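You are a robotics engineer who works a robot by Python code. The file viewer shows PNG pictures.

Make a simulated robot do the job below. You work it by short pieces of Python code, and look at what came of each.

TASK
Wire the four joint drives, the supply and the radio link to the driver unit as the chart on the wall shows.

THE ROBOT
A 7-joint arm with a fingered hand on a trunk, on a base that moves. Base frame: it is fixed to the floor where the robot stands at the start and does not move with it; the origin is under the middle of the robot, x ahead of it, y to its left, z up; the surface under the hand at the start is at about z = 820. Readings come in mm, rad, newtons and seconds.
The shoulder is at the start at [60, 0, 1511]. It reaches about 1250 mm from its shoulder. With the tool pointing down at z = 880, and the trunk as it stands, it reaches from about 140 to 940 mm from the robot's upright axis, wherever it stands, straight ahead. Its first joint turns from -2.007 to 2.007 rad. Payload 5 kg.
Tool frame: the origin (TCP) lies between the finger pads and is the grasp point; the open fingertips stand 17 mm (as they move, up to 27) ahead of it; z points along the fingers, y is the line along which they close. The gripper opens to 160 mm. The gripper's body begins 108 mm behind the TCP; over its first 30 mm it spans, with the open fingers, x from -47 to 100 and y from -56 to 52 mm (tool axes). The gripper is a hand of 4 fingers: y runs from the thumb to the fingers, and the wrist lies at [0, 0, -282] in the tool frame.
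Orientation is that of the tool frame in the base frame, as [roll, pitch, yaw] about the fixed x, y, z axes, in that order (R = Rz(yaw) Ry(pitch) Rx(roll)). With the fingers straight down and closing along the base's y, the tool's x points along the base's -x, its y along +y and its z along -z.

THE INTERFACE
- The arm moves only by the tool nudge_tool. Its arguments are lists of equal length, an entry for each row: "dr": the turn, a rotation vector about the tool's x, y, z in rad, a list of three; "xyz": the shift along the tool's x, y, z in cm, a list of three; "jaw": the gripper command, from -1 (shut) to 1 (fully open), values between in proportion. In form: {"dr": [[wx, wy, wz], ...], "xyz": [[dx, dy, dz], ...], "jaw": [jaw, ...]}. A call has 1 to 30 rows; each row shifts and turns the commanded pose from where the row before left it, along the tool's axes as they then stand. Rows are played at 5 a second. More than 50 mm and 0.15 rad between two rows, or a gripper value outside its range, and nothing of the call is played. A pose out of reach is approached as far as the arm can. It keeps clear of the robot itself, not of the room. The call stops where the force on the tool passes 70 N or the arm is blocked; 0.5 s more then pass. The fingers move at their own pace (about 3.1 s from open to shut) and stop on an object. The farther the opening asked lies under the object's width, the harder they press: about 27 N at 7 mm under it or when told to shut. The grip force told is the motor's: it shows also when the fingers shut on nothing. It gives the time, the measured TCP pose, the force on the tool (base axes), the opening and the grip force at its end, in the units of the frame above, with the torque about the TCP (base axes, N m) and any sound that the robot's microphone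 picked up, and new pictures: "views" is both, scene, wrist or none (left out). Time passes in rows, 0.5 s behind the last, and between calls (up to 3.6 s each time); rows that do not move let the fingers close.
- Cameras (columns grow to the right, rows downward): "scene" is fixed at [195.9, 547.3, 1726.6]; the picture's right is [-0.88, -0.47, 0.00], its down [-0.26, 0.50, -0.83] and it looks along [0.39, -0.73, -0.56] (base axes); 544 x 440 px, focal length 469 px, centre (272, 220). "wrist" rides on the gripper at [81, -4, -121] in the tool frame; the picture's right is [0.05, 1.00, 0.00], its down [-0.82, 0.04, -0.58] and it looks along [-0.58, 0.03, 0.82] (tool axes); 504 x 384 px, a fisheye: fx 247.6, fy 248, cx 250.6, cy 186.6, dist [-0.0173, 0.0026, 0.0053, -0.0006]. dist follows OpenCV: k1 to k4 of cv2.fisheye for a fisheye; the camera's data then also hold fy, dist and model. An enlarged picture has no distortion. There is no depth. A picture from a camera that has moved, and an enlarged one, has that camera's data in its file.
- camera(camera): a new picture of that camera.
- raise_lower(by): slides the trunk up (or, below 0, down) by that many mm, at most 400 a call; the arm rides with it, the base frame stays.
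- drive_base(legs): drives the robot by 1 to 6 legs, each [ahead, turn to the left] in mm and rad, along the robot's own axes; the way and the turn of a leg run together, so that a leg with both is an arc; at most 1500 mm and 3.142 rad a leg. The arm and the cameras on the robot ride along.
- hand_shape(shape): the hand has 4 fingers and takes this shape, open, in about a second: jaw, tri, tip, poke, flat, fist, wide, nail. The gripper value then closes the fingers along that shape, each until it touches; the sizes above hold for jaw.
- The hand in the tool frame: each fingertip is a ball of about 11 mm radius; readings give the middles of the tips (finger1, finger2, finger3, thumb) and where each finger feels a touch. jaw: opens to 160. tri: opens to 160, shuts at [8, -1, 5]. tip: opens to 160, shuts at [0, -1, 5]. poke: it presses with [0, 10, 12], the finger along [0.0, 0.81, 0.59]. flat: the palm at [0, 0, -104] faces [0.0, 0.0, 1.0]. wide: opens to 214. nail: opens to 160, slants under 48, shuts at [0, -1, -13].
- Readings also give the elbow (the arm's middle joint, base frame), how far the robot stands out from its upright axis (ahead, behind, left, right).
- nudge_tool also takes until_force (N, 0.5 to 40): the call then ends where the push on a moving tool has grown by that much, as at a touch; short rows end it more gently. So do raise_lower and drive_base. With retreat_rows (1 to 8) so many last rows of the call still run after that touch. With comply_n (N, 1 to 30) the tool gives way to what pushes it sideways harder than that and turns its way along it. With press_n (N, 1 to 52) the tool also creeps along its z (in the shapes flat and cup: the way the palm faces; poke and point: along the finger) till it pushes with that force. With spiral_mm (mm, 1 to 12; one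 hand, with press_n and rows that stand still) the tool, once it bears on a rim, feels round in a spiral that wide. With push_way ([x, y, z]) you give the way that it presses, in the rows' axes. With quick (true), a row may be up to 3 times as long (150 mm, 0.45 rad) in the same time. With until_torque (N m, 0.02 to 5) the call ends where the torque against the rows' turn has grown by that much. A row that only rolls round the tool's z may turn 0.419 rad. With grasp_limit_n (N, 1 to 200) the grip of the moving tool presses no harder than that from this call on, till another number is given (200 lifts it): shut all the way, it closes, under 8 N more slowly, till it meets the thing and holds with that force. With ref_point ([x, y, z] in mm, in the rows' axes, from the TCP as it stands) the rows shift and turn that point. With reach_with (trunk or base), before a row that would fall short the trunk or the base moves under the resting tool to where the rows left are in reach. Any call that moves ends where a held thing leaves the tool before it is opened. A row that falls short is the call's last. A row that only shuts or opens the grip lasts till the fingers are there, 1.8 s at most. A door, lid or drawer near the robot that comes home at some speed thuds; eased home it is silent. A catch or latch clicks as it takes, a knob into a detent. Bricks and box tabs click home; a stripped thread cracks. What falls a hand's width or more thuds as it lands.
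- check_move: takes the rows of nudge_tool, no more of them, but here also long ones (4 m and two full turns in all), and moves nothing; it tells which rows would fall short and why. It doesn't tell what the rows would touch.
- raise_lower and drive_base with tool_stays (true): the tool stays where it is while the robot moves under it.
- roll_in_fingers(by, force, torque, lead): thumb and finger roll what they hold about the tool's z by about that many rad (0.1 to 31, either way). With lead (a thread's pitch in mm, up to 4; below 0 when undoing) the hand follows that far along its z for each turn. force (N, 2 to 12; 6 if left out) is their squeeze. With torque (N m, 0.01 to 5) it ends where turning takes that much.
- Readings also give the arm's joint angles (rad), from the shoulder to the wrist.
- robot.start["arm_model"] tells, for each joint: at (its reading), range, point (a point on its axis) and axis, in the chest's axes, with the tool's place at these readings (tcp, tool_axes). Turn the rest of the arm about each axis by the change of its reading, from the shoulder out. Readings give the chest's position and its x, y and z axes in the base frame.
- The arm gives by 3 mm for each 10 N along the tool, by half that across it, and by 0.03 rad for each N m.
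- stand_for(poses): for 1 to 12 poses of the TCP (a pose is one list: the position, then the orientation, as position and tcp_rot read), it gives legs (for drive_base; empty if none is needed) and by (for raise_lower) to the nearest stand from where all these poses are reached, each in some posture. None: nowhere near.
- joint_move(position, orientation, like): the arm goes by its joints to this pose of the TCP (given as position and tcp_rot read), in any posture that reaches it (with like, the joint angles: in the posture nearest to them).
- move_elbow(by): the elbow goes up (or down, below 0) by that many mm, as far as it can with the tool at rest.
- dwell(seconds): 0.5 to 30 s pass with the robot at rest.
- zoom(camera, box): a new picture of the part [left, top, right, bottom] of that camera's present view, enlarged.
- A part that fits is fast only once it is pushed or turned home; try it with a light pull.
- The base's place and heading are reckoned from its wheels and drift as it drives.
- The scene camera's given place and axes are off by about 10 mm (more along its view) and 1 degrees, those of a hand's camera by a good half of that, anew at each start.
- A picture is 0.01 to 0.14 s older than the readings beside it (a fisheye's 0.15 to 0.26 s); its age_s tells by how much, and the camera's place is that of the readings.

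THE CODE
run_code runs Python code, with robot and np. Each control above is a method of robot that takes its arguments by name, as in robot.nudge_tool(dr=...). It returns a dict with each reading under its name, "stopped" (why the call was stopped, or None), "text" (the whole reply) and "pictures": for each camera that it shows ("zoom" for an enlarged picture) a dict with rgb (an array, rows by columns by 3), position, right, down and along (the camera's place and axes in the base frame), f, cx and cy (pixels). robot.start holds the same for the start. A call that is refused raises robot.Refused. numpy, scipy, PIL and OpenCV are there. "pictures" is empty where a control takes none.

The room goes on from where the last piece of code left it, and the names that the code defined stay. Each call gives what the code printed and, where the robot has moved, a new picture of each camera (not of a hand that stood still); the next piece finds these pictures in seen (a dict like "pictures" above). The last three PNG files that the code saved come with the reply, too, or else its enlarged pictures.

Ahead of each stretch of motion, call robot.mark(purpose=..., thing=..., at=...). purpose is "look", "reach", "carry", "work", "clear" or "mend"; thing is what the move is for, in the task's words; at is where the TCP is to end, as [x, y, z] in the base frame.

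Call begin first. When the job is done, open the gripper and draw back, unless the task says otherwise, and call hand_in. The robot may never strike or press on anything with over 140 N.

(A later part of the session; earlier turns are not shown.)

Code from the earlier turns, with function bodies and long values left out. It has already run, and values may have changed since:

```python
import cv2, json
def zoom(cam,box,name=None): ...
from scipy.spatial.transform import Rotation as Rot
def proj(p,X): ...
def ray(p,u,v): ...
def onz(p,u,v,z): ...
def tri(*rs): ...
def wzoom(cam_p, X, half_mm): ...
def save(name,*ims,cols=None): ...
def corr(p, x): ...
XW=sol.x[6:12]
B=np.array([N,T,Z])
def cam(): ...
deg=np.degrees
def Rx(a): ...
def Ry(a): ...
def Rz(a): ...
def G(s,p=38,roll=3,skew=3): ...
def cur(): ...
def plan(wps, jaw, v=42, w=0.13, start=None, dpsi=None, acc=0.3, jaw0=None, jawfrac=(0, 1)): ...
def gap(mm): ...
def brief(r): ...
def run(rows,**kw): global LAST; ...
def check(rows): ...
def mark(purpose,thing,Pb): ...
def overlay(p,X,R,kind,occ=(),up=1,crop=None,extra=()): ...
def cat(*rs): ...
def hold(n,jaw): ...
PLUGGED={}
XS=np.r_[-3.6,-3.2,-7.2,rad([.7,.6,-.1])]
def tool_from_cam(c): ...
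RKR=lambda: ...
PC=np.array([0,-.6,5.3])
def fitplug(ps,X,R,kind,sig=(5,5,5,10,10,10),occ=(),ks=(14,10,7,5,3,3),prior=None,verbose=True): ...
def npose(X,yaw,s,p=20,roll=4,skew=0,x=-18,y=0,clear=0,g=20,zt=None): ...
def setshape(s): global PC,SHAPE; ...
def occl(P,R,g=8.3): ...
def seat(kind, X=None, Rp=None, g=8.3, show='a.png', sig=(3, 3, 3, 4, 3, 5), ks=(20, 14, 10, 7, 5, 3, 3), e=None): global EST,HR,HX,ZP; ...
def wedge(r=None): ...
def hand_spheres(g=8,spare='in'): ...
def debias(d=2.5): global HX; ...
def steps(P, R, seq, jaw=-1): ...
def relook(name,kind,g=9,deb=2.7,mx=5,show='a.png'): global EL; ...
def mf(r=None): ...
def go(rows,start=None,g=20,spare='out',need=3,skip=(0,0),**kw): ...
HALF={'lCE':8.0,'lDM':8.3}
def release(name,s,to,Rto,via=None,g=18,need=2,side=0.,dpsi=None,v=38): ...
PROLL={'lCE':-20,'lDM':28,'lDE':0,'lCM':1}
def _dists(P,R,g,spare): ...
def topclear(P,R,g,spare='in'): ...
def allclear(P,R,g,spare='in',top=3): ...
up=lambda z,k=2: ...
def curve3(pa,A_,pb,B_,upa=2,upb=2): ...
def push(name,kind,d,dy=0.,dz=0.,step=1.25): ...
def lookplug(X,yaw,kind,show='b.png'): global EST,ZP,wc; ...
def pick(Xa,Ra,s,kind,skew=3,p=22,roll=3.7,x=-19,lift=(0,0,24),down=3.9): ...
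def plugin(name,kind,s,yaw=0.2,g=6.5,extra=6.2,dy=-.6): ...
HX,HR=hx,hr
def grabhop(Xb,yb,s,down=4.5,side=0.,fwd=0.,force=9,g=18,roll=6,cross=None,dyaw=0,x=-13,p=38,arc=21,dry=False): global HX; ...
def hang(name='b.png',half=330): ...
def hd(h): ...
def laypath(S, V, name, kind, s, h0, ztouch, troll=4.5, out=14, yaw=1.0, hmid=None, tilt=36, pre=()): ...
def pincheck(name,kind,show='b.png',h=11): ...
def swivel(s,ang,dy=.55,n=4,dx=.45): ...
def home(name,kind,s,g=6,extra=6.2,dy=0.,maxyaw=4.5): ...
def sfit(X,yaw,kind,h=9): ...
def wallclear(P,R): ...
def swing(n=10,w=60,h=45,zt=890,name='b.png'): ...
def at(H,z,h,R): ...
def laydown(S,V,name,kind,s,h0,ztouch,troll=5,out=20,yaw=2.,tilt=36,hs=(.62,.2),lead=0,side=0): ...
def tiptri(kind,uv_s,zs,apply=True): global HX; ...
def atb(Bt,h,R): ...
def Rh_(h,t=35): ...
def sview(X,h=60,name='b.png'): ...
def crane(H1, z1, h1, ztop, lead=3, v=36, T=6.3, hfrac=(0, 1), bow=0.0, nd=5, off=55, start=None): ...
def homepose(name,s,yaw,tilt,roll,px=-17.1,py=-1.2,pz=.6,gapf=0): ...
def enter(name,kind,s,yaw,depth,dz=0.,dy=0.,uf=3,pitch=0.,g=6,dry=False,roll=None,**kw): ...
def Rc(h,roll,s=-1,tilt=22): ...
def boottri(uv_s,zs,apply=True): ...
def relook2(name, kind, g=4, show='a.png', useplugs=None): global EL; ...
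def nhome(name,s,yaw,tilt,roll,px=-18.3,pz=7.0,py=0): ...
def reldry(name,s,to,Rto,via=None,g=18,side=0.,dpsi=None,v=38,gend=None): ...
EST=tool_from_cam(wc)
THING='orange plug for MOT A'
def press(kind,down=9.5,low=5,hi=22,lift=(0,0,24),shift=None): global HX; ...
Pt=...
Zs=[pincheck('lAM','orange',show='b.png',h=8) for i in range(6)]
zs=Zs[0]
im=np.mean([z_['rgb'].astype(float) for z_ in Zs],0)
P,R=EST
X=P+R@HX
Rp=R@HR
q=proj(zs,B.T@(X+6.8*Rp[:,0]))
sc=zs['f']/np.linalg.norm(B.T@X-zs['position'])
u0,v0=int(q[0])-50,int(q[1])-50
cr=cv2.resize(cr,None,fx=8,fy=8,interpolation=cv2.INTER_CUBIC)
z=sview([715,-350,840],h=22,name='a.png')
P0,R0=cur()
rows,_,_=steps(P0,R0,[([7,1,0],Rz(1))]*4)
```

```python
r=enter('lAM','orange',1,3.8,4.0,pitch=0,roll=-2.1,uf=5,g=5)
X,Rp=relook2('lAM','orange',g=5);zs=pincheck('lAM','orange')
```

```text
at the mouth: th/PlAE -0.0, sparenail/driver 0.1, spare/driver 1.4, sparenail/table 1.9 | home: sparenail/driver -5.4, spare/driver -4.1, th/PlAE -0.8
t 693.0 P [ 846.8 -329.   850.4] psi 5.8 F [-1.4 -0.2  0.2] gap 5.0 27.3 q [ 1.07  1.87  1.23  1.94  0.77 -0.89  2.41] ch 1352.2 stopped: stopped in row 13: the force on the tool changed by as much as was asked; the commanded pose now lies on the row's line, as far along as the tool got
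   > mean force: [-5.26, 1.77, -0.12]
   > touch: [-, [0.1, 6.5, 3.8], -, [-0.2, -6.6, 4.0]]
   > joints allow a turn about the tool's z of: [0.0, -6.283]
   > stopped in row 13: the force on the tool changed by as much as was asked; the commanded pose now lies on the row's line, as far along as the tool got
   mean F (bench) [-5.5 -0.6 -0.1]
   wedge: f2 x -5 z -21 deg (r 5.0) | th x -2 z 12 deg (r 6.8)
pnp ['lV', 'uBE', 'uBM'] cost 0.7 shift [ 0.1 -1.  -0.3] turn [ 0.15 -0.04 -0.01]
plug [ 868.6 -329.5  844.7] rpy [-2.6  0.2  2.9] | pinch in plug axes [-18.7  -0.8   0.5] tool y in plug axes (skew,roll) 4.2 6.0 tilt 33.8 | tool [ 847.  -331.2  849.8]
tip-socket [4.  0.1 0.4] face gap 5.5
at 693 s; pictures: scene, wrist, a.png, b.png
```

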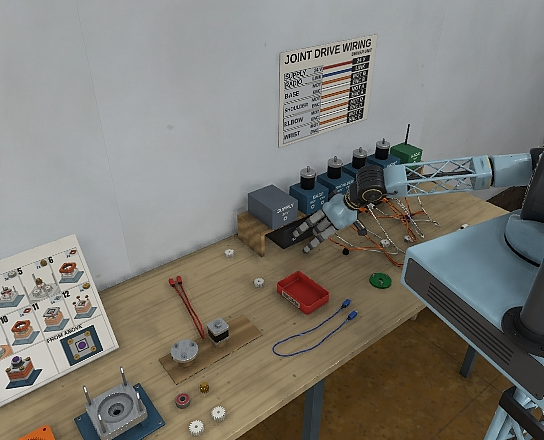

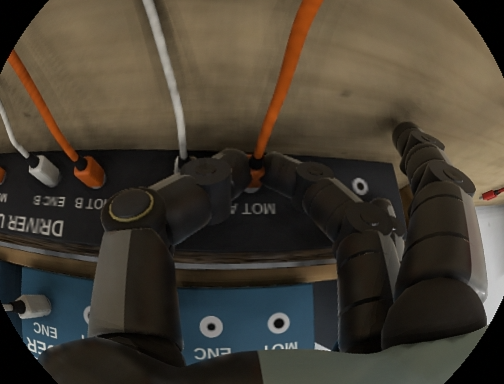

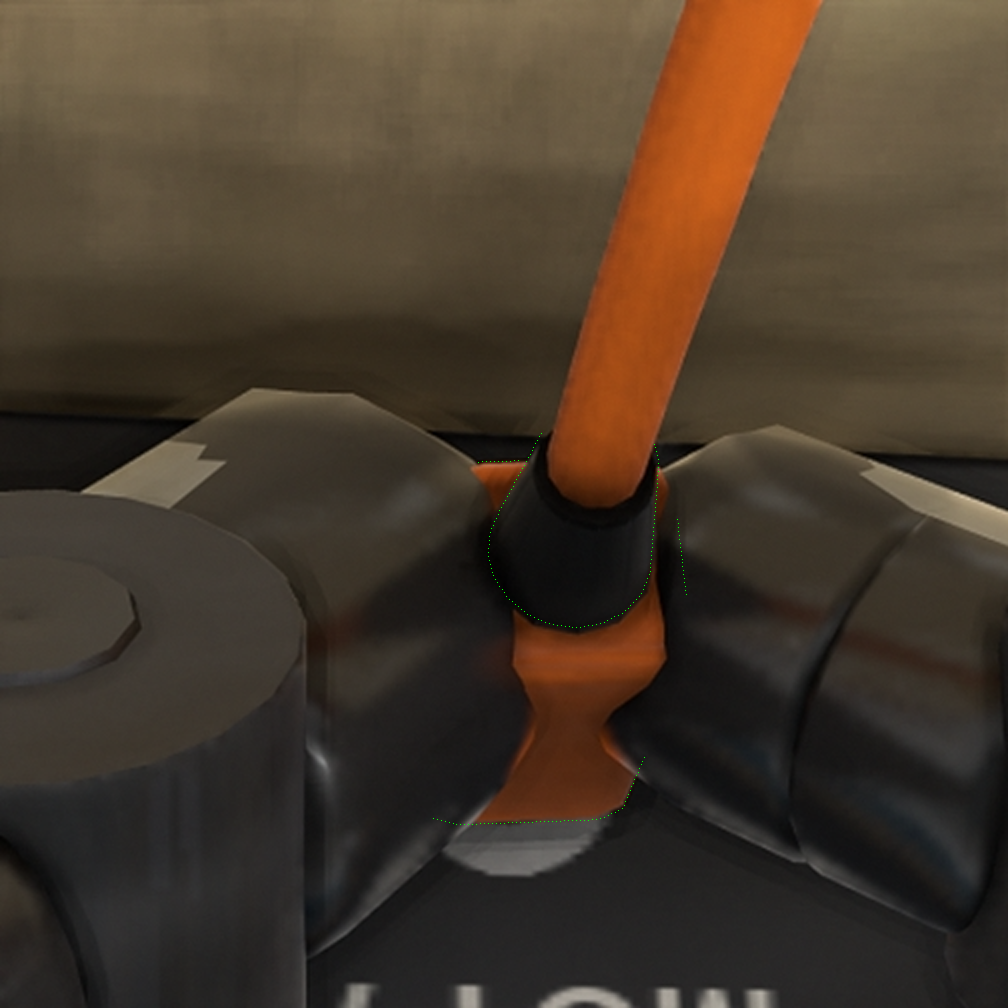

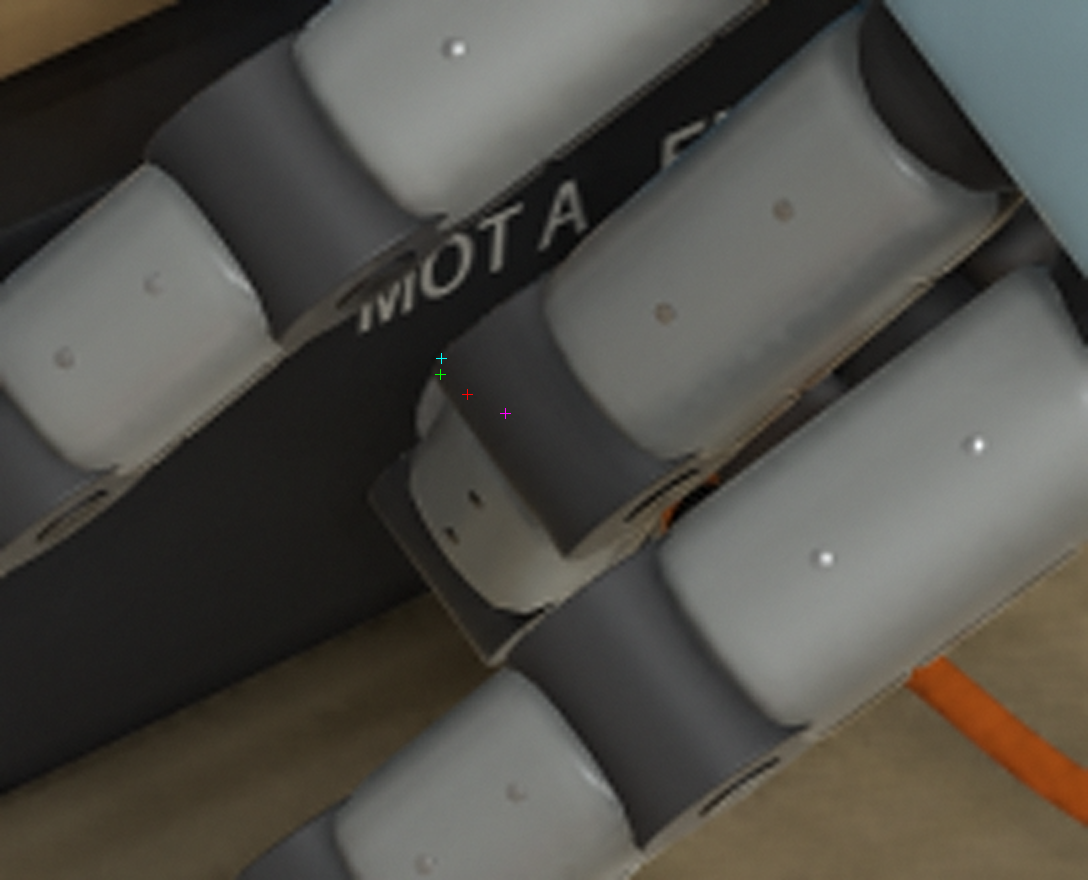

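```python
r=swivel(1,3.6,dy=.55,n=4,dx=.5)
ok=home('lAM','orange',1,g=5,extra=5.6,dy=.2);print(ok)
```

```text
t 694.2 P [ 847.3 -329.4  851.4] psi 9.1 F [-5.8 -1.9  0.3] gap 5.2 10.6 q [ 1.06  1.84  1.21  1.92  0.82 -0.85  2.34] ch 1352.2 stopped: None
   > touch: [-, [-0.1, 6.5, 4.8], -, [-0.9, -7.2, 4.6]]
   > joints allow a turn about the tool's z of: [0.0, -6.283]
   mean F (bench) [-5.8 -1.9  0.3]
pnp ['uBE', 'uBM'] cost 0.7 shift [ 0.8 -0.8 -0.6] turn [ 0.07 -0.09  0.05]
plug [ 868.9 -329.2  844.7] rpy [-2.7  0.5  2.8] | pinch in plug axes [-18.1  -0.5   0.6] tool y in plug axes (skew,roll) 7.4 5.8 tilt 33.7 | tool [ 847.9 -330.8  850. ]
tip-socket [4.3 0.4 0.3] face gap 5.2
home clearance th/PlAE -0.1, sparenail/driver 0.4, thnail/driver 1.2
t 696.5 P [ 854.  -328.7  850. ] psi 9.2 F [-16.3  -2.6  -3.5] gap 5.9 27.0 q [ 1.05  1.84  1.22  1.9   0.84 -0.84  2.33] ch 1352.8 stopped: None
   > mean force: [-16.84, 4.63, -2.32]
   > touch: [-, [0.2, 6.0, 5.2], [-37.4, 93.9, 9.1], [-0.2, -7.1, 4.8]]
   > joints allow a turn about the tool's z of: [0.0, -6.283]
   > heard: snap
   mean F (bench) [-17.2  -2.7  -2.3]
pnp ['lV', 'uBE', 'uBM', 'uSM'] cost 1.7 shift [ 1.1 -1.5  0.2] turn [0.18 0.02 0.07]
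plug [ 875.3 -328.7  844.5] rpy [-2.4  1.1  1.5] | pinch in plug axes [-18.2  -1.2   0.6] tool y in plug axes (skew,roll) 9.0 5.6 tilt 33.8 | tool [ 854.2 -330.6  849.9]
tip-socket [10.7  0.6 -0.1] face gap -1.2
t 697.8 P [ 852.4 -329.   850.2] psi 9.3 F [ 9.4 -0.6 -0.7] gap 5.7 27.0 q [ 1.06  1.84  1.22  1.92  0.82 -0.84  2.34] ch 1353.7 stopped: None
   > mean force: [7.83, -4.88, -1.04]
   > touch: [-, [-0.5, 6.2, 4.5], -, [0.1, -7.1, 2.9]]
   > joints allow a turn about the tool's z of: [0.0, -6.283]
   mean F (bench) [ 9.2 -1.2 -1. ]
True
at 698 s; pictures: scene, wrist, c.png, b.png, a.png
```

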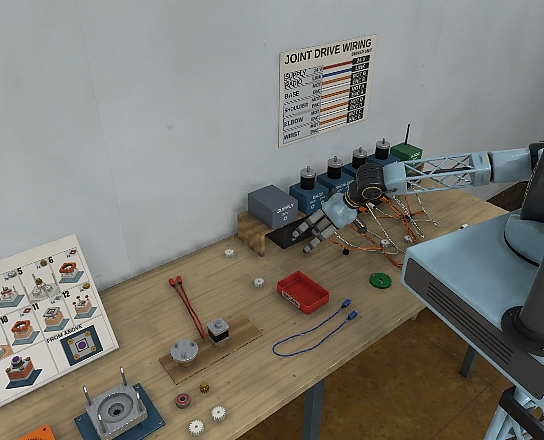

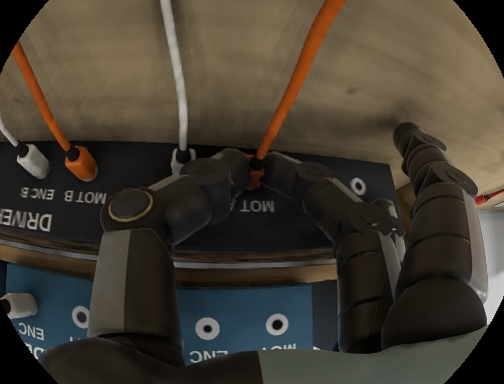

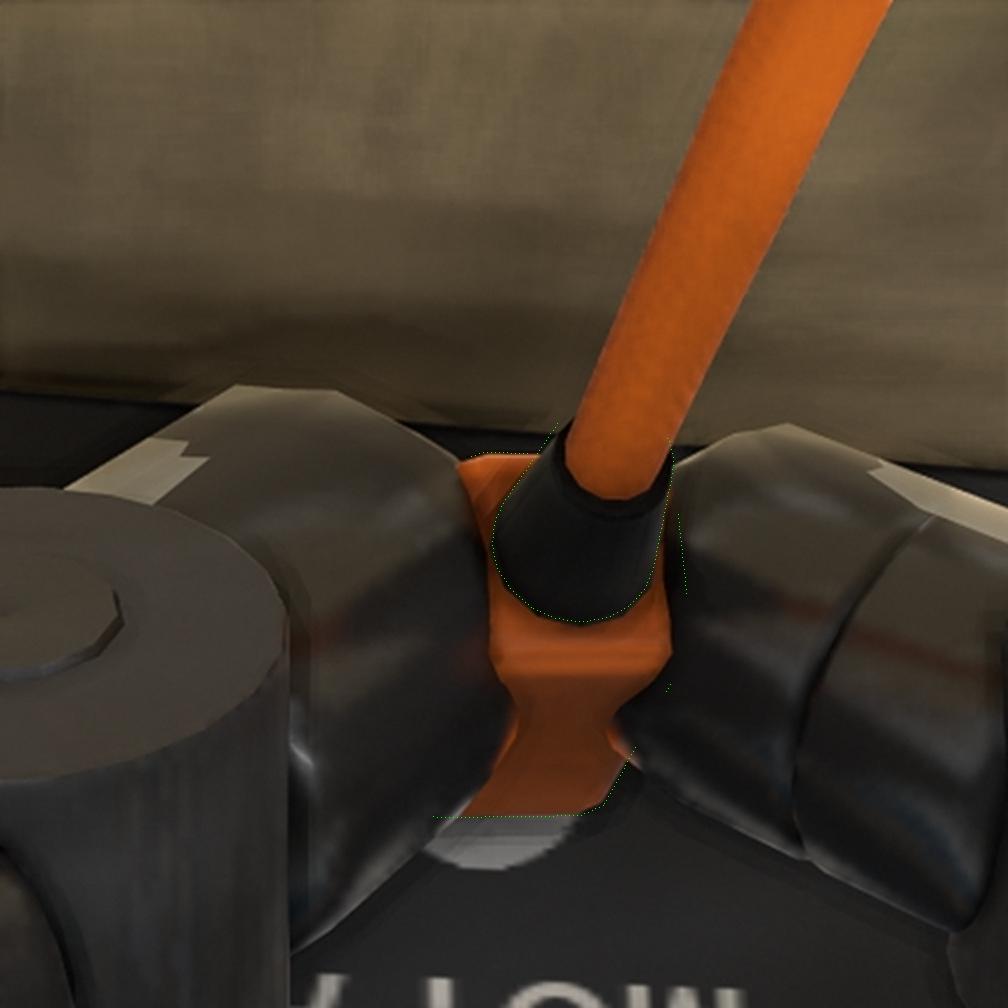

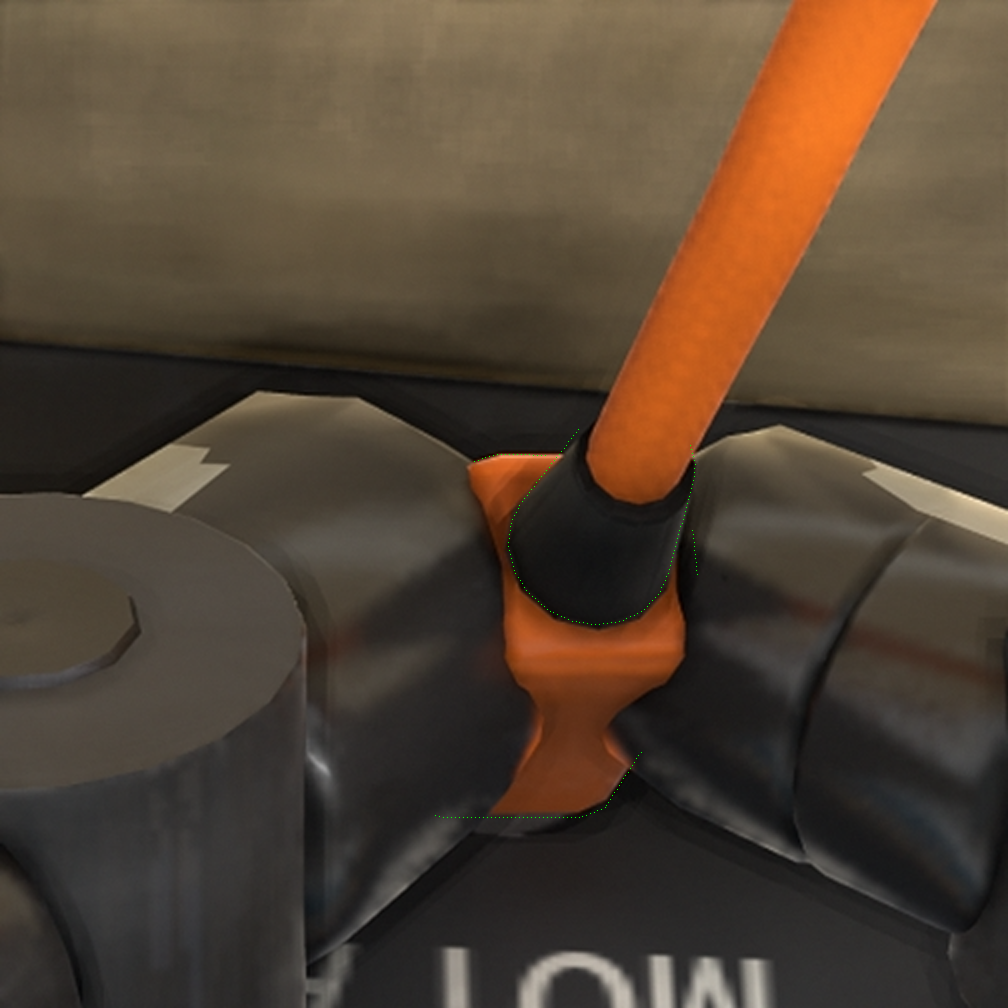

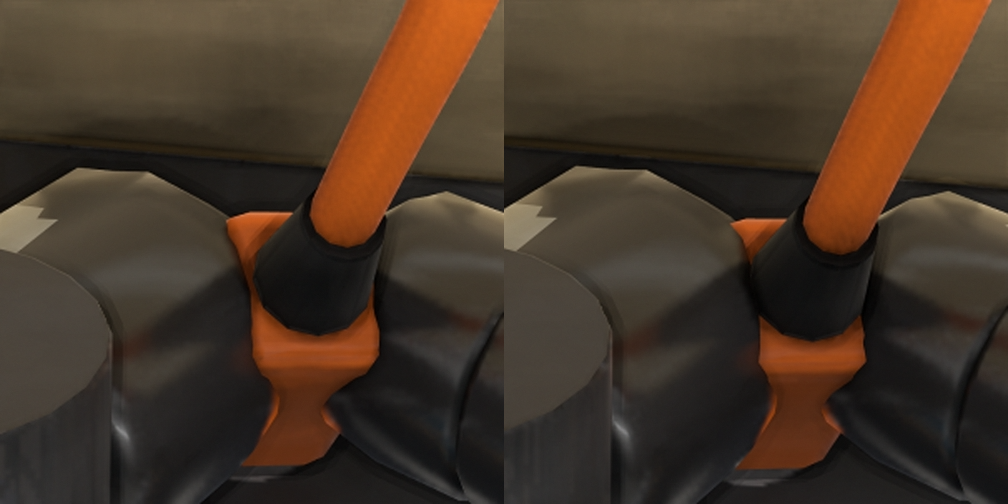

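```python
PLUGGED['lAM']='O4';HALF['lAM']=6.8;PROLL['lAM']=-2
Rm=Rz(35)@G(1,12,2,0);Pm=np.array([690.,-400,995])
r=release('lAM',1,Pm,Rm,via=[(np.array([800.,-335,918]),None)],g=16,side=2.5,need=-1,dpsi='short')
z=corr(zoom('scene',[300,170,440,283]),XS);save('b.png',up(z))
THING='orange plug for SHOULDER MOT'
Xg=np.array([492.,-605,826.6]);yg=-110
setshape('nail');Ph,Rh=npose(Xg,yg,-1,p=22,roll=3.7,skew=3,clear=58)
mark('reach',THING,Ph)
LAST=robot.hand_shape(shape='nail');brief(LAST)
rows=plan([(Ph*.6+cur()[0]*.4+[0,0,25],None),(Ph,Rh)],gap(20),v=27,w=.08,dpsi='short')
r=go(rows,g=20,need=3)
w=cam();save('a.png',up(w))
```

```text
path clearance [-2, -2, 0, 8, 29, 56, 81, 99, 113, 124, 130, 134] things min 56 at row 0
t 700.7 P [ 689.4 -400.7  996. ] psi 34.9 F [-0.1  0.4 -0.5] gap 19.7 0.1 q [ 1.21  1.42  1.29  2.12  1.58 -1.04  1.65] ch 1352.1 stopped: None
   > joints allow a turn about the tool's z of: [2.269, -4.538]
t 701.6 P [ 689.4 -400.7  996.1] psi 34.9 F [-0.8 -0.4  0.6] gap 159.8 0.2 q [ 1.21  1.42  1.29  2.12  1.58 -1.04  1.65] ch 1352.1 stopped: None
path clearance [132, 138, 147, 158, 156, 148, 138, 129, 117, 103, 88, 73, 63, 58] things min 105 at row 13
t 704.9 P [ 496.1 -591.9  879.2] psi 68.0 F [-0.6 -0.2 -0.4] gap 20.4 0.0 q [ 1.25  1.34  0.89  2.15  1.25 -1.25  1.14] ch 1352.2 stopped: None
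   > joints allow a turn about the tool's z of: [2.094, -4.189]
at 705 s; pictures: scene, wrist, b.png, a.png
```

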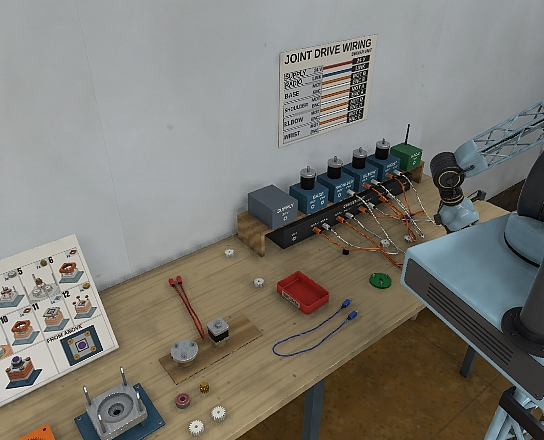

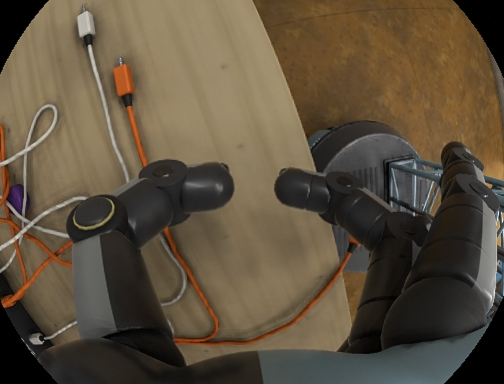

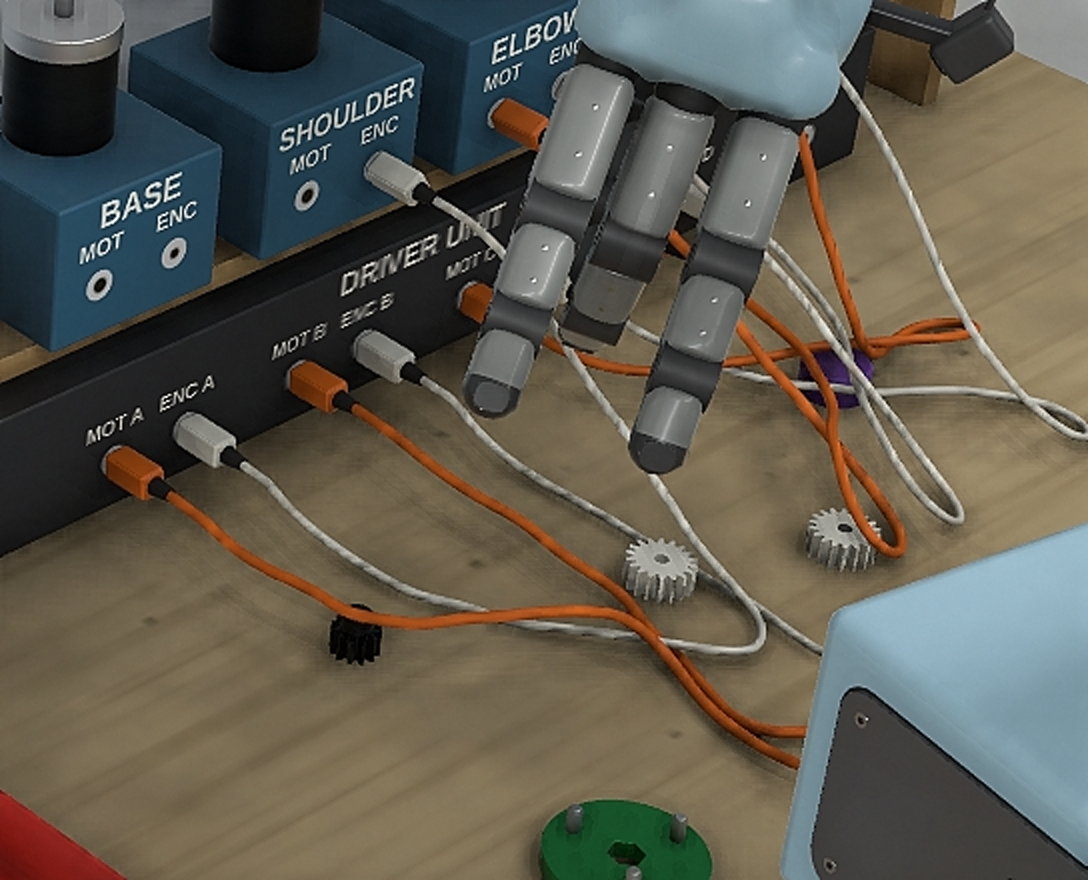

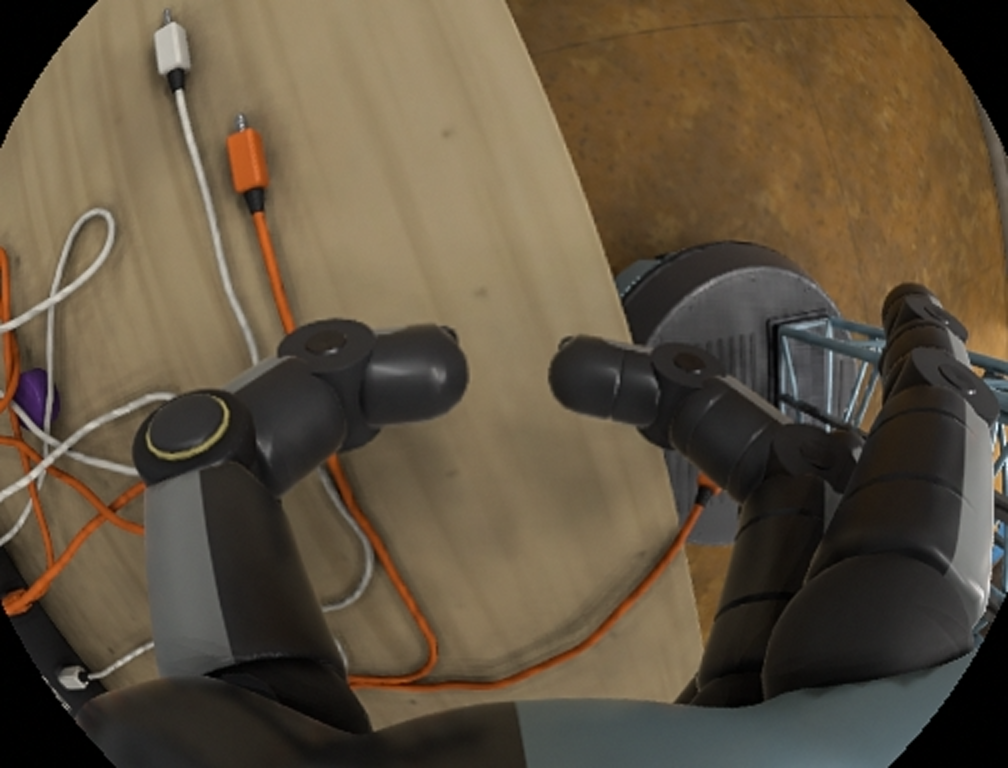

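```python
wc=corr(w,XW)
print('cord',[np.round((B@onz(wc,u/2,v/2,822.5))[:2]).tolist() for u,v in[(420,686),(500,683),(580,650),(640,595),(678,545),(700,503)]])
print('edge',[np.round((B@onz(wc,u/2,v/2,820))[:2]).tolist() for u,v in[(530,50),(610,270),(675,500),(700,650)]])
z=corr(zoom('wrist',[300,200,400,300]),XW);save('a.png',up(z))
```

```text
cord [[609.0, -416.0], [565.0, -400.0], [515.0, -407.0], [475.0, -431.0], [448.0, -454.0], [432.0, -473.0]]
edge [[442.0, -696.0], [444.0, -595.0], [444.0, -479.0], [447.0, -359.0]]
at 705 s; pictures: a.png
```

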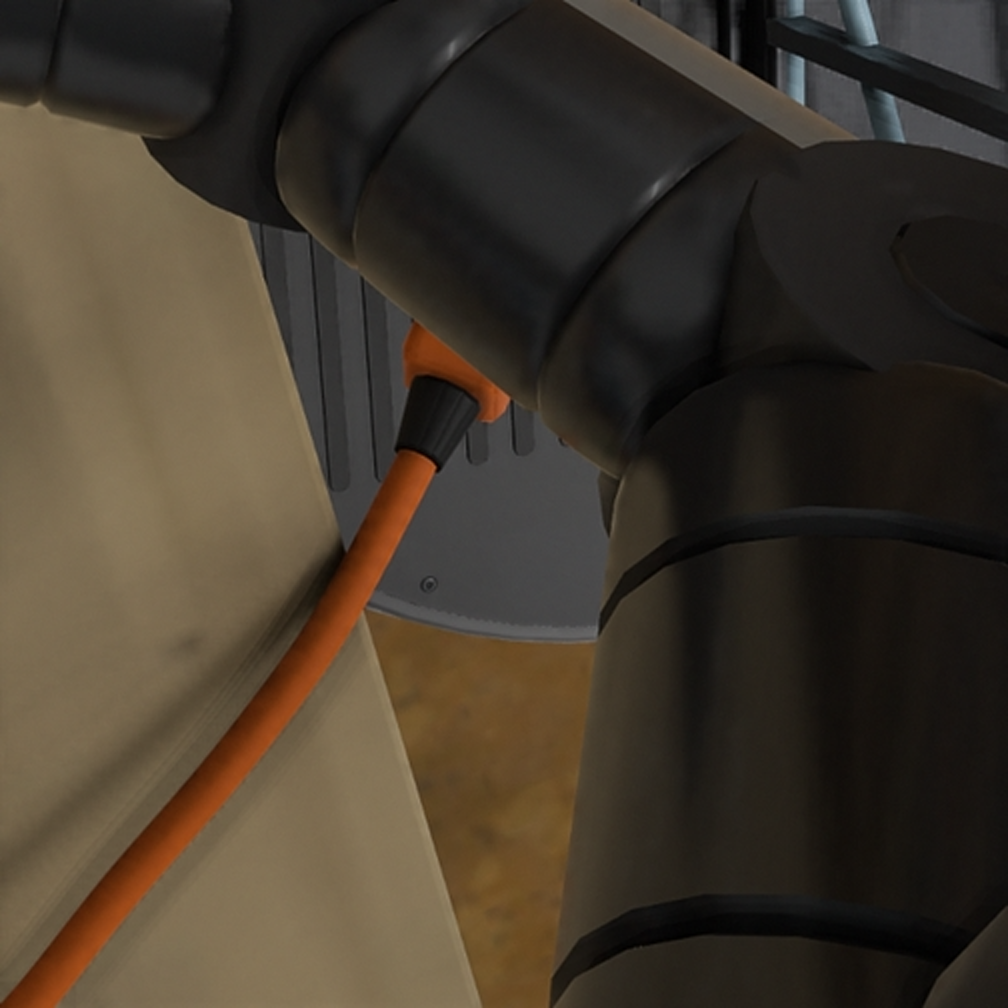

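```python
ZB1=z
Xg=np.array([407.,-499,815]);yg=-132
Ph,Rh=npose(Xg,yg,-1,p=24,roll=0,skew=3,clear=40)
mark('reach',THING,Ph);rows=plan([(Ph,Rh)],gap(22),v=26,dpsi='short')
r=go(rows,g=22,need=3)
w=cam();wc=corr(w,XW);EST=tool_from_cam(wc);ZP=corr(wzoom(wc,B.T@np.array([420,-486,812.]),42),XW);save('a.png',up(ZP))
```

```text
path clearance [57, 56, 53, 50, 46, 44, 42, 42] things min 105 at row 0
t 707.0 P [ 415.  -488.9  860.9] psi 44.9 F [ 0.7 -0.4  0.8] gap 22.5 0.0 q [ 1.25  1.44  0.86  2.34  1.22 -1.39  1.74] ch 1353.3 stopped: None
   > joints allow a turn about the tool's z of: [1.396, -6.283]
at 707 s; pictures: scene, wrist, a.png
```

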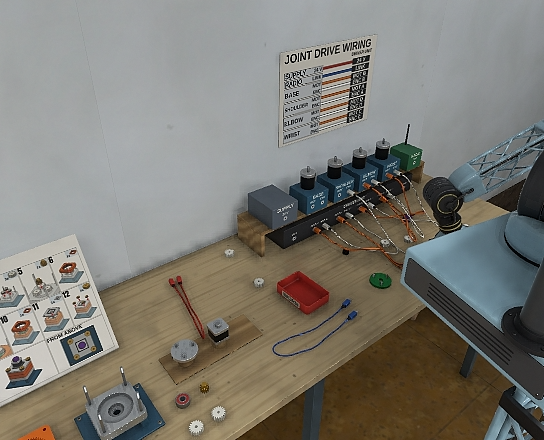

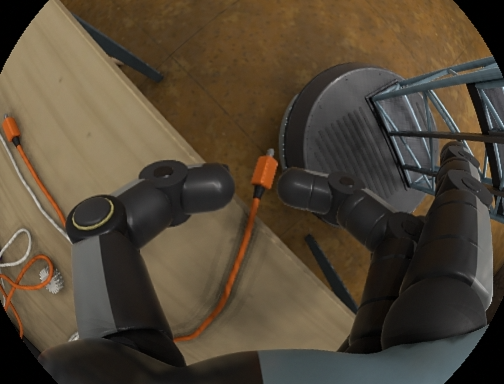

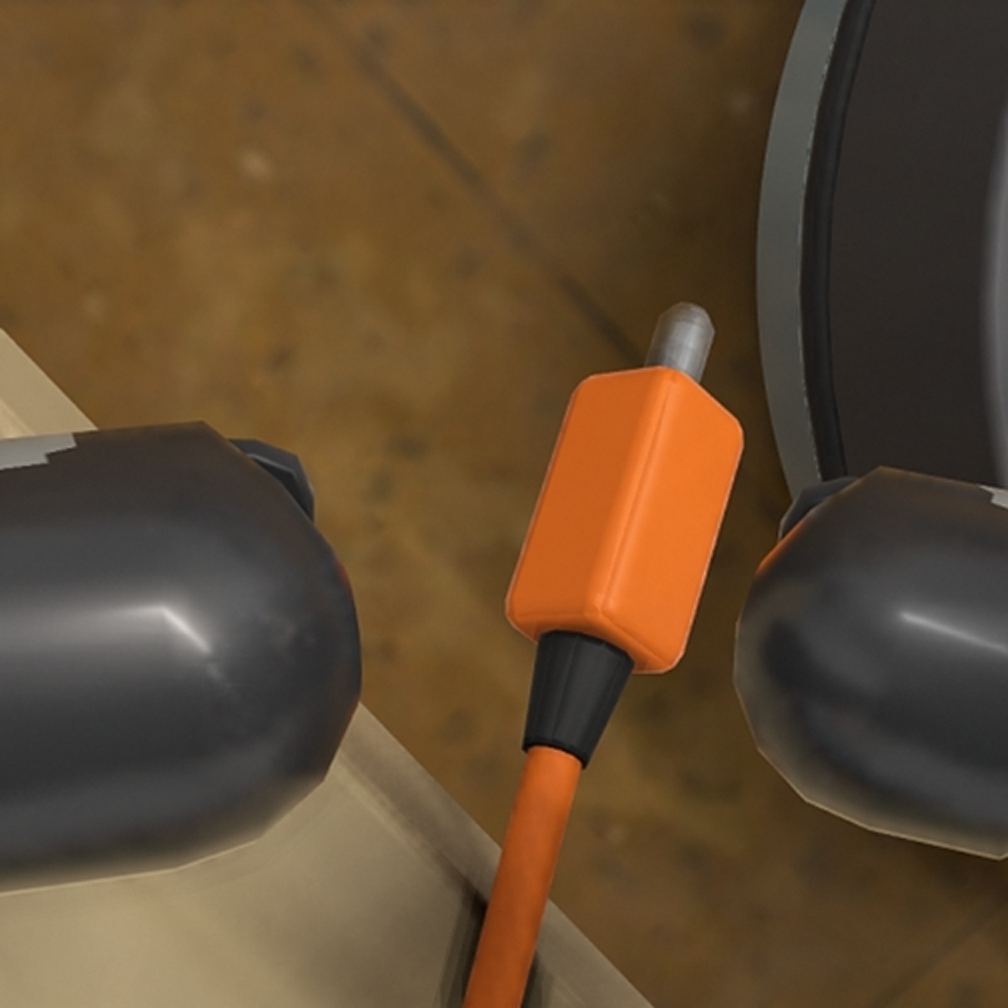

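```python
Q,e=tri(ray(ZB1,417/2,460/2),ray(ZP,553/2,757/2));Q=B@Q;print('boot end',Q,e)
o,d=ray(ZP,692/2,305/2);o=B@o;d=B@d
# pin apex on that ray at 45.1 mm from the boot end
b_=(o-Q)@d;disc=b_**2-((o-Q)@(o-Q)-45.1**2);T=o+d*(-b_+np.sqrt(max(disc,0)));u=(T-Q)/np.linalg.norm(T-Q);print(T,disc,u)
yw=deg(np.arctan2(u[1],u[0]));pt=deg(-np.arcsin(u[2]));print(yw,pt)
R0_=Rz(yw)@Ry(pt)@Rx(45);X0_=Q+35.6*u
Xp,Rp=fitplug([ZP],X0_,R0_,'orange',sig=(2,2,2,15,6,6),occ=occl(*EST,22),ks=(28,20,14,10,7,5,3,3));save('a.png',overlay(ZP,Xp,Rp,'orange',up=2));print(Xp-35.6*Rp[:,0])
```

```text
boot end [ 431.3 -468.   817.7] [0.18, 0.18]
[ 395.8 -486.4  796.9] 412.7891789017085 [-0.8 -0.4 -0.5]
-152.63906707657353 27.501442430011966
plug [ 403.2 -482.1  798.6] rpy [  52.8   26.5 -152.5] rms 0.20 sd [0.07 0.16 1.07 1.53 0.58 0.83]
[ 431.5 -467.4  814.5]
at 707 s; pictures: a.png
```

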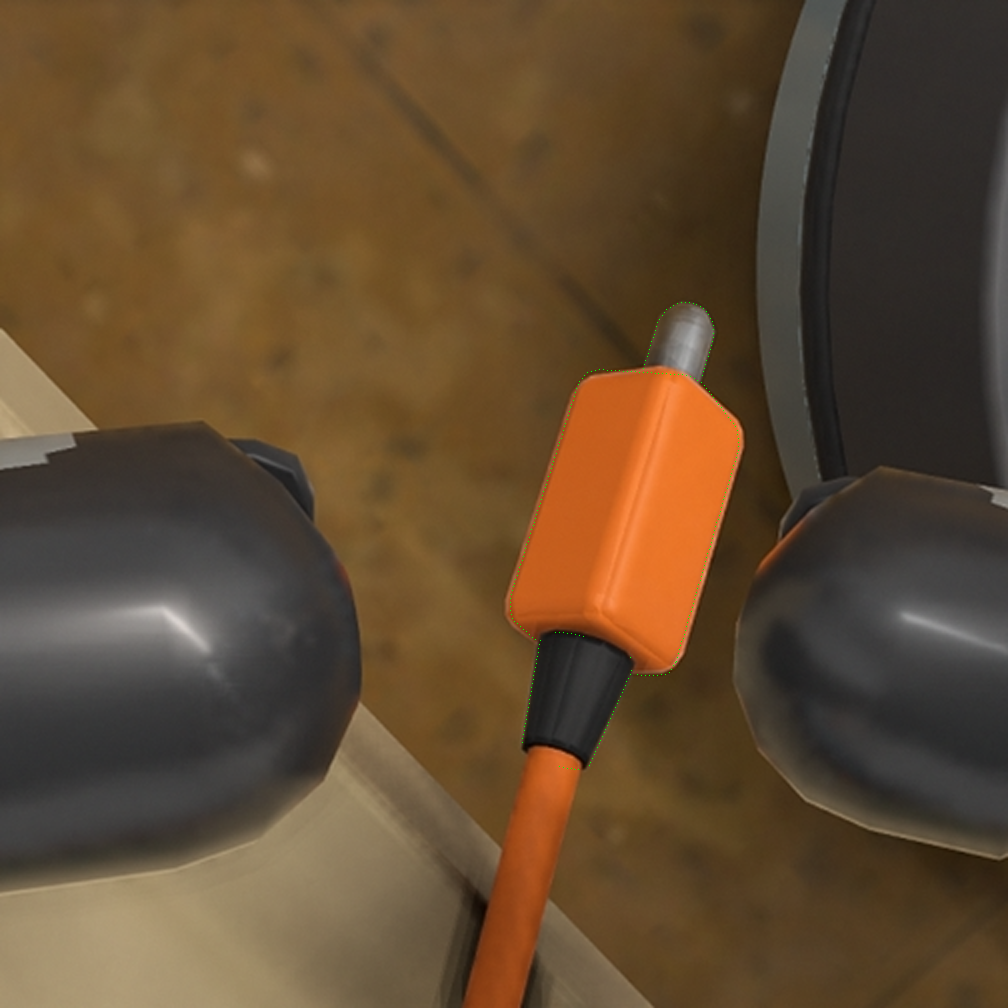

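```python
Xp=Xp+[0,0,1.5];Rax=Rz(-152.5)@Ry(26.5)
def airpose(rl,tilt=22,skew=3,x=-18.5,pz=5):
    Rq=Rax@Rx(rl);R=Rq@G(-1,tilt,0,skew);return Xp+Rq@np.array([x,0,pz])-R@PC,R
def edgeclear(P,R,g):
    C,rr,nm=hand_spheres(g,'out');W=C@R.T+P;q=np.c_[444-W[:,0],W[:,2]-820];d=np.linalg.norm(np.maximum(q,0),axis=1)+np.minimum(q.max(1),0)-rr;return nm[d.argmin()],round(d.min(),1)
for tilt in (22,30):
  for rl in (8,16,24,32,40):
    P,R=airpose(rl,tilt);rows=plan([(P-25*R[:,2],R),(P,R)],gap(27),dpsi='short');c_=robot.check_move(**rows)
    print(tilt,rl,P,edgeclear(P,R,27),c_['text'].split('\n')[0][:200])
print(robot.start['arm_model'][3] if isinstance(robot.start['arm_model'],list) else robot.start['arm_model'])
```

```text
22 8 [ 417.  -475.1  799.5] ('th', np.float64(-0.5)) every row is in reach
22 16 [ 417.4 -476.   799.6] ('th', np.float64(5.5)) every row is in reach
22 24 [ 417.8 -477.   799.8] ('th', np.float64(10.4)) every row is in reach
22 32 [ 418.1 -477.9  800.2] ('spare', np.float64(8.0)) every row is in reach
22 40 [ 418.3 -478.8  800.6] ('spare', np.float64(-2.3)) every row is in reach
30 8 [ 415.3 -475.8  799.5] ('th', np.float64(-1.3)) every row is in reach
30 16 [ 415.7 -476.6  799.5] ('th', np.float64(4.7)) every row is in reach
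30 24 [ 416.  -477.4  799.7] ('th', np.float64(9.9)) every row is in reach
30 32 [ 416.3 -478.3  800. ] ('spare', np.float64(4.7)) every row is in reach
30 40 [ 416.5 -479.1  800.4] ('spare', np.float64(-3.2)) every row is in reach
{'at': [1.6071, 1.00775, 0.50405, 1.63782, -0.70215, 0.68469, -2.31151], 'range': [[-1.95477, 1.95477], [-0.31416, 2.70526], [-2.56563, 2.56563], [0.03491, 2.56563], [-2.86234, 2.86234], [-2.00713, 2.00713], [-3.00197, 3.00197]], 'point': [[60.0, 0.4, -99.9], [60.0, 0.4, 0.1], [55.4, -126.2, 80.0], [64.7, -442.4, 234.6], [133.6, -543.2, 141.3], [279.8, -677.0, -101.4], [279.8, -677.0, -171.4]], 'axis': [[0.0, -0.0002, -1.0], [0.9993, -0.0364, 0.0], [-0.0308, -0.845, 0.5339], [0.8844, 0.2259, 0.4084], [0.4667, -0.427, -0.7745], [0.6748, 0.738, -0.0002], [0.0, -0.0003, -1.0]], 'slides': [False, False, False, False, False, False, False], 'tcp': [279.8, -677.1, -383.1], 'tool_axes': [[-1.0, 0.0, 0.0], [0.0, 1.0, -0.0003], [0.0, -0.0003, -1.0]]}
at 707 s; pictures: scene, wrist
```

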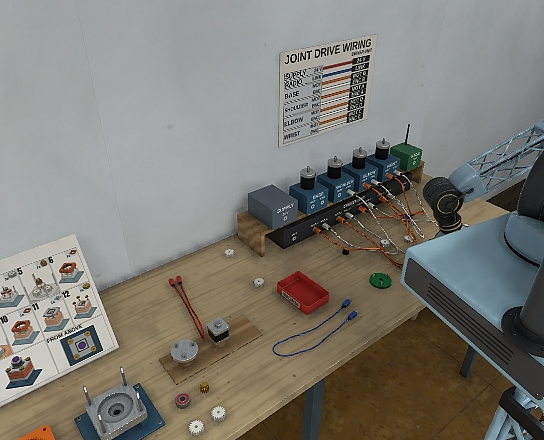

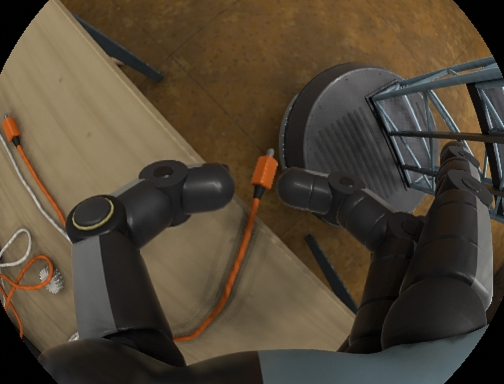

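```python
Pg,Rg=airpose(30,23,pz=6)
rows=plan([(Pg-26*Rg[:,2]+[-2,0,0],Rg),(Pg,Rg)],gap(28),start=EST,v=16,w=.11,dpsi='short')
def sweep_edge(rows,start,g):
    p,R=start;o=[]
    for d,x in zip(rows['dr'],rows['xyz']):
        p=p+R@np.array(x)*10;R=R@Rot.from_rotvec(d).as_matrix();o.append(edgeclear(p,R,g)[1])
    print('edge',np.array(o));return min(o)
m=sweep_edge(rows,EST,28);c_=check(rows)
if m>3 and 'every row' in c_['text']:
    mark('reach',THING,Pg);r=run(rows,until_force=8) if False else run(rows)
    X,Rp=seat('orange',Xp,Rax@Rx(52.8),g=28,sig=(4,4,2,6,4,5))
```

```text
edge [42.2 41.8 41.3 40.5 39.5 38.4 36.3 27.  18.7 16.  12.7 10.9]
12 rows: every row is in reach
fingertips at the last pose, as now bent (base frame): [[180.0, -485.0, 757.0], [187.0, -582.0, 802.0], [239.0, -495.0, 765.0], [177.0, -621.0, 823.0]]
t 709.8 P [ 416.6 -477.2  800.2] psi 12.1 F [-0.4 -0.4  0.1] gap 26.9 0.0 q [ 1.59  1.72  0.68  2.49  0.3  -1.43  2.41] ch 1353.3 stopped: None
   > joints allow a turn about the tool's z of: [0.524, -6.109]
plug [ 402.5 -482.3  799.1] rpy [  37.5   27.3 -154.2] | pinch in plug axes [-18.2   0.5   5.6] tool y in plug axes (skew,roll) 1.2 8.3 tilt 23.0 | tool [ 416.6 -478.1  799.4]
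at 710 s; pictures: scene, wrist, a.png
```

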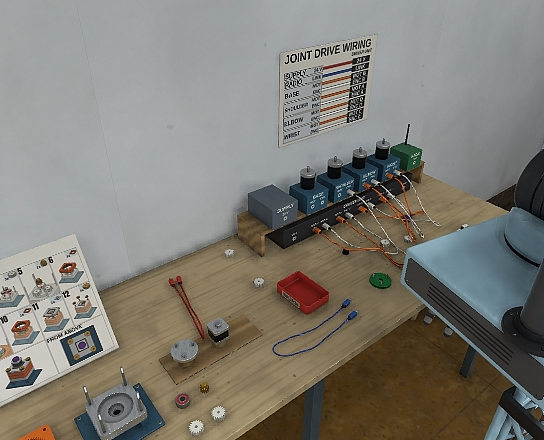

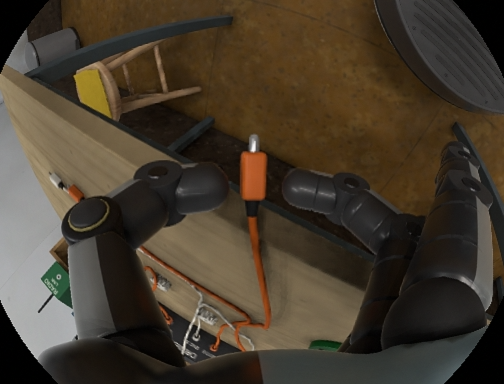

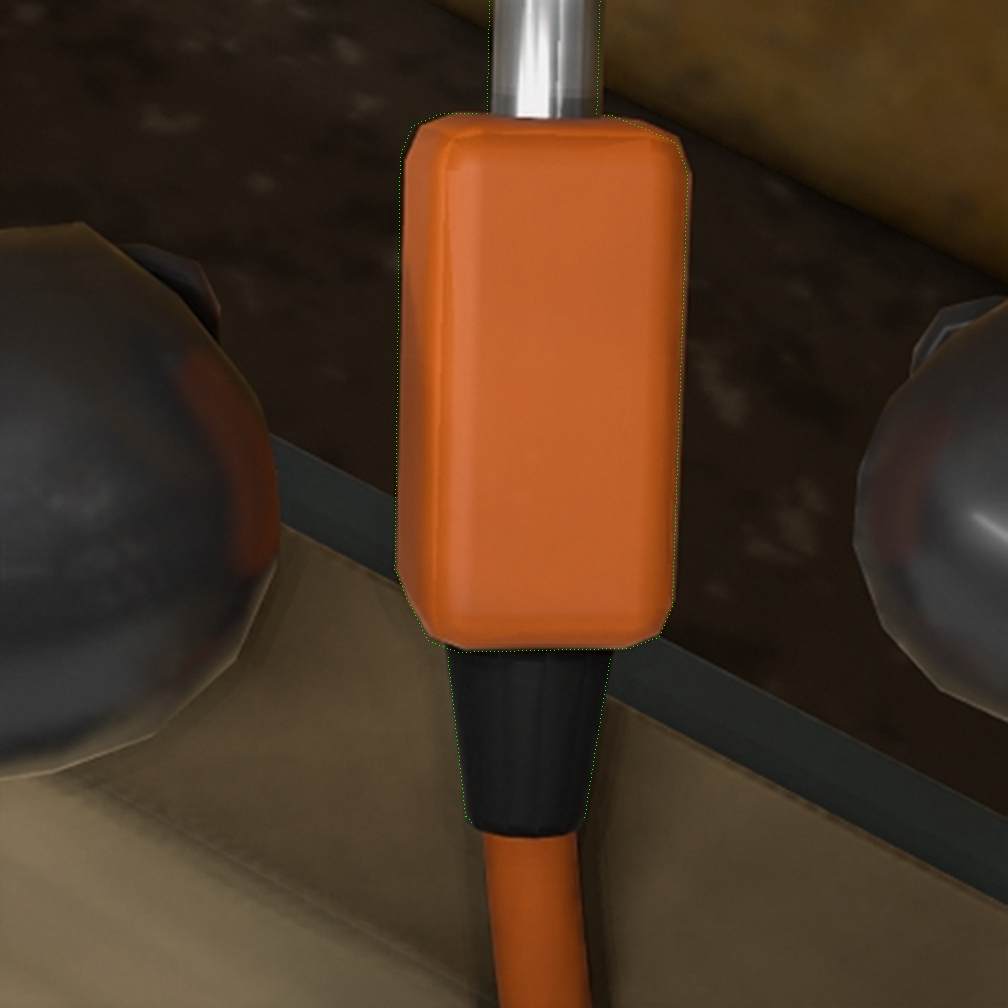

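```python
P0,R0=cur();mark('carry',THING,P0+[0,0,30])
rows=cat(hold(2,-1),plan([(P0+[0,0,12],None),(P0+[2,2,32],R0)],-1,start=(P0,R0),v=12,acc=.4))
r=run(rows,grasp_limit_n=16);wedge()
X,Rp=seat('orange',g=8,sig=(3,3,2,6,4,6),ks=(30,20,14,10,7,5,3,3))
```

```text
t 712.6 P [ 418.2 -474.6  831.8] psi 12.1 F [ 1.  -0.1  0. ] gap 7.9 16.0 q [ 1.59  1.69  0.73  2.54  0.36 -1.46  2.41] ch 1353.3 stopped: None
   > touch: [-, [0.3, 4.9, -13.5], -, [0.1, -8.0, -13.7]]
   > joints allow a turn about the tool's z of: [0.698, -6.283]
   wedge: f2 x -1 z -13 deg (r 7.8) | th x 1 z 6 deg (r 10.0)
plug [ 402.5 -478.8  832.1] rpy [  32.5   24.6 -154.4] | pinch in plug axes [-17.9  -0.1   4.8] tool y in plug axes (skew,roll) 2.4 3.6 tilt 20.3 | tool [ 417.3 -474.7  831. ]
at 713 s; pictures: scene, wrist, a.png
```

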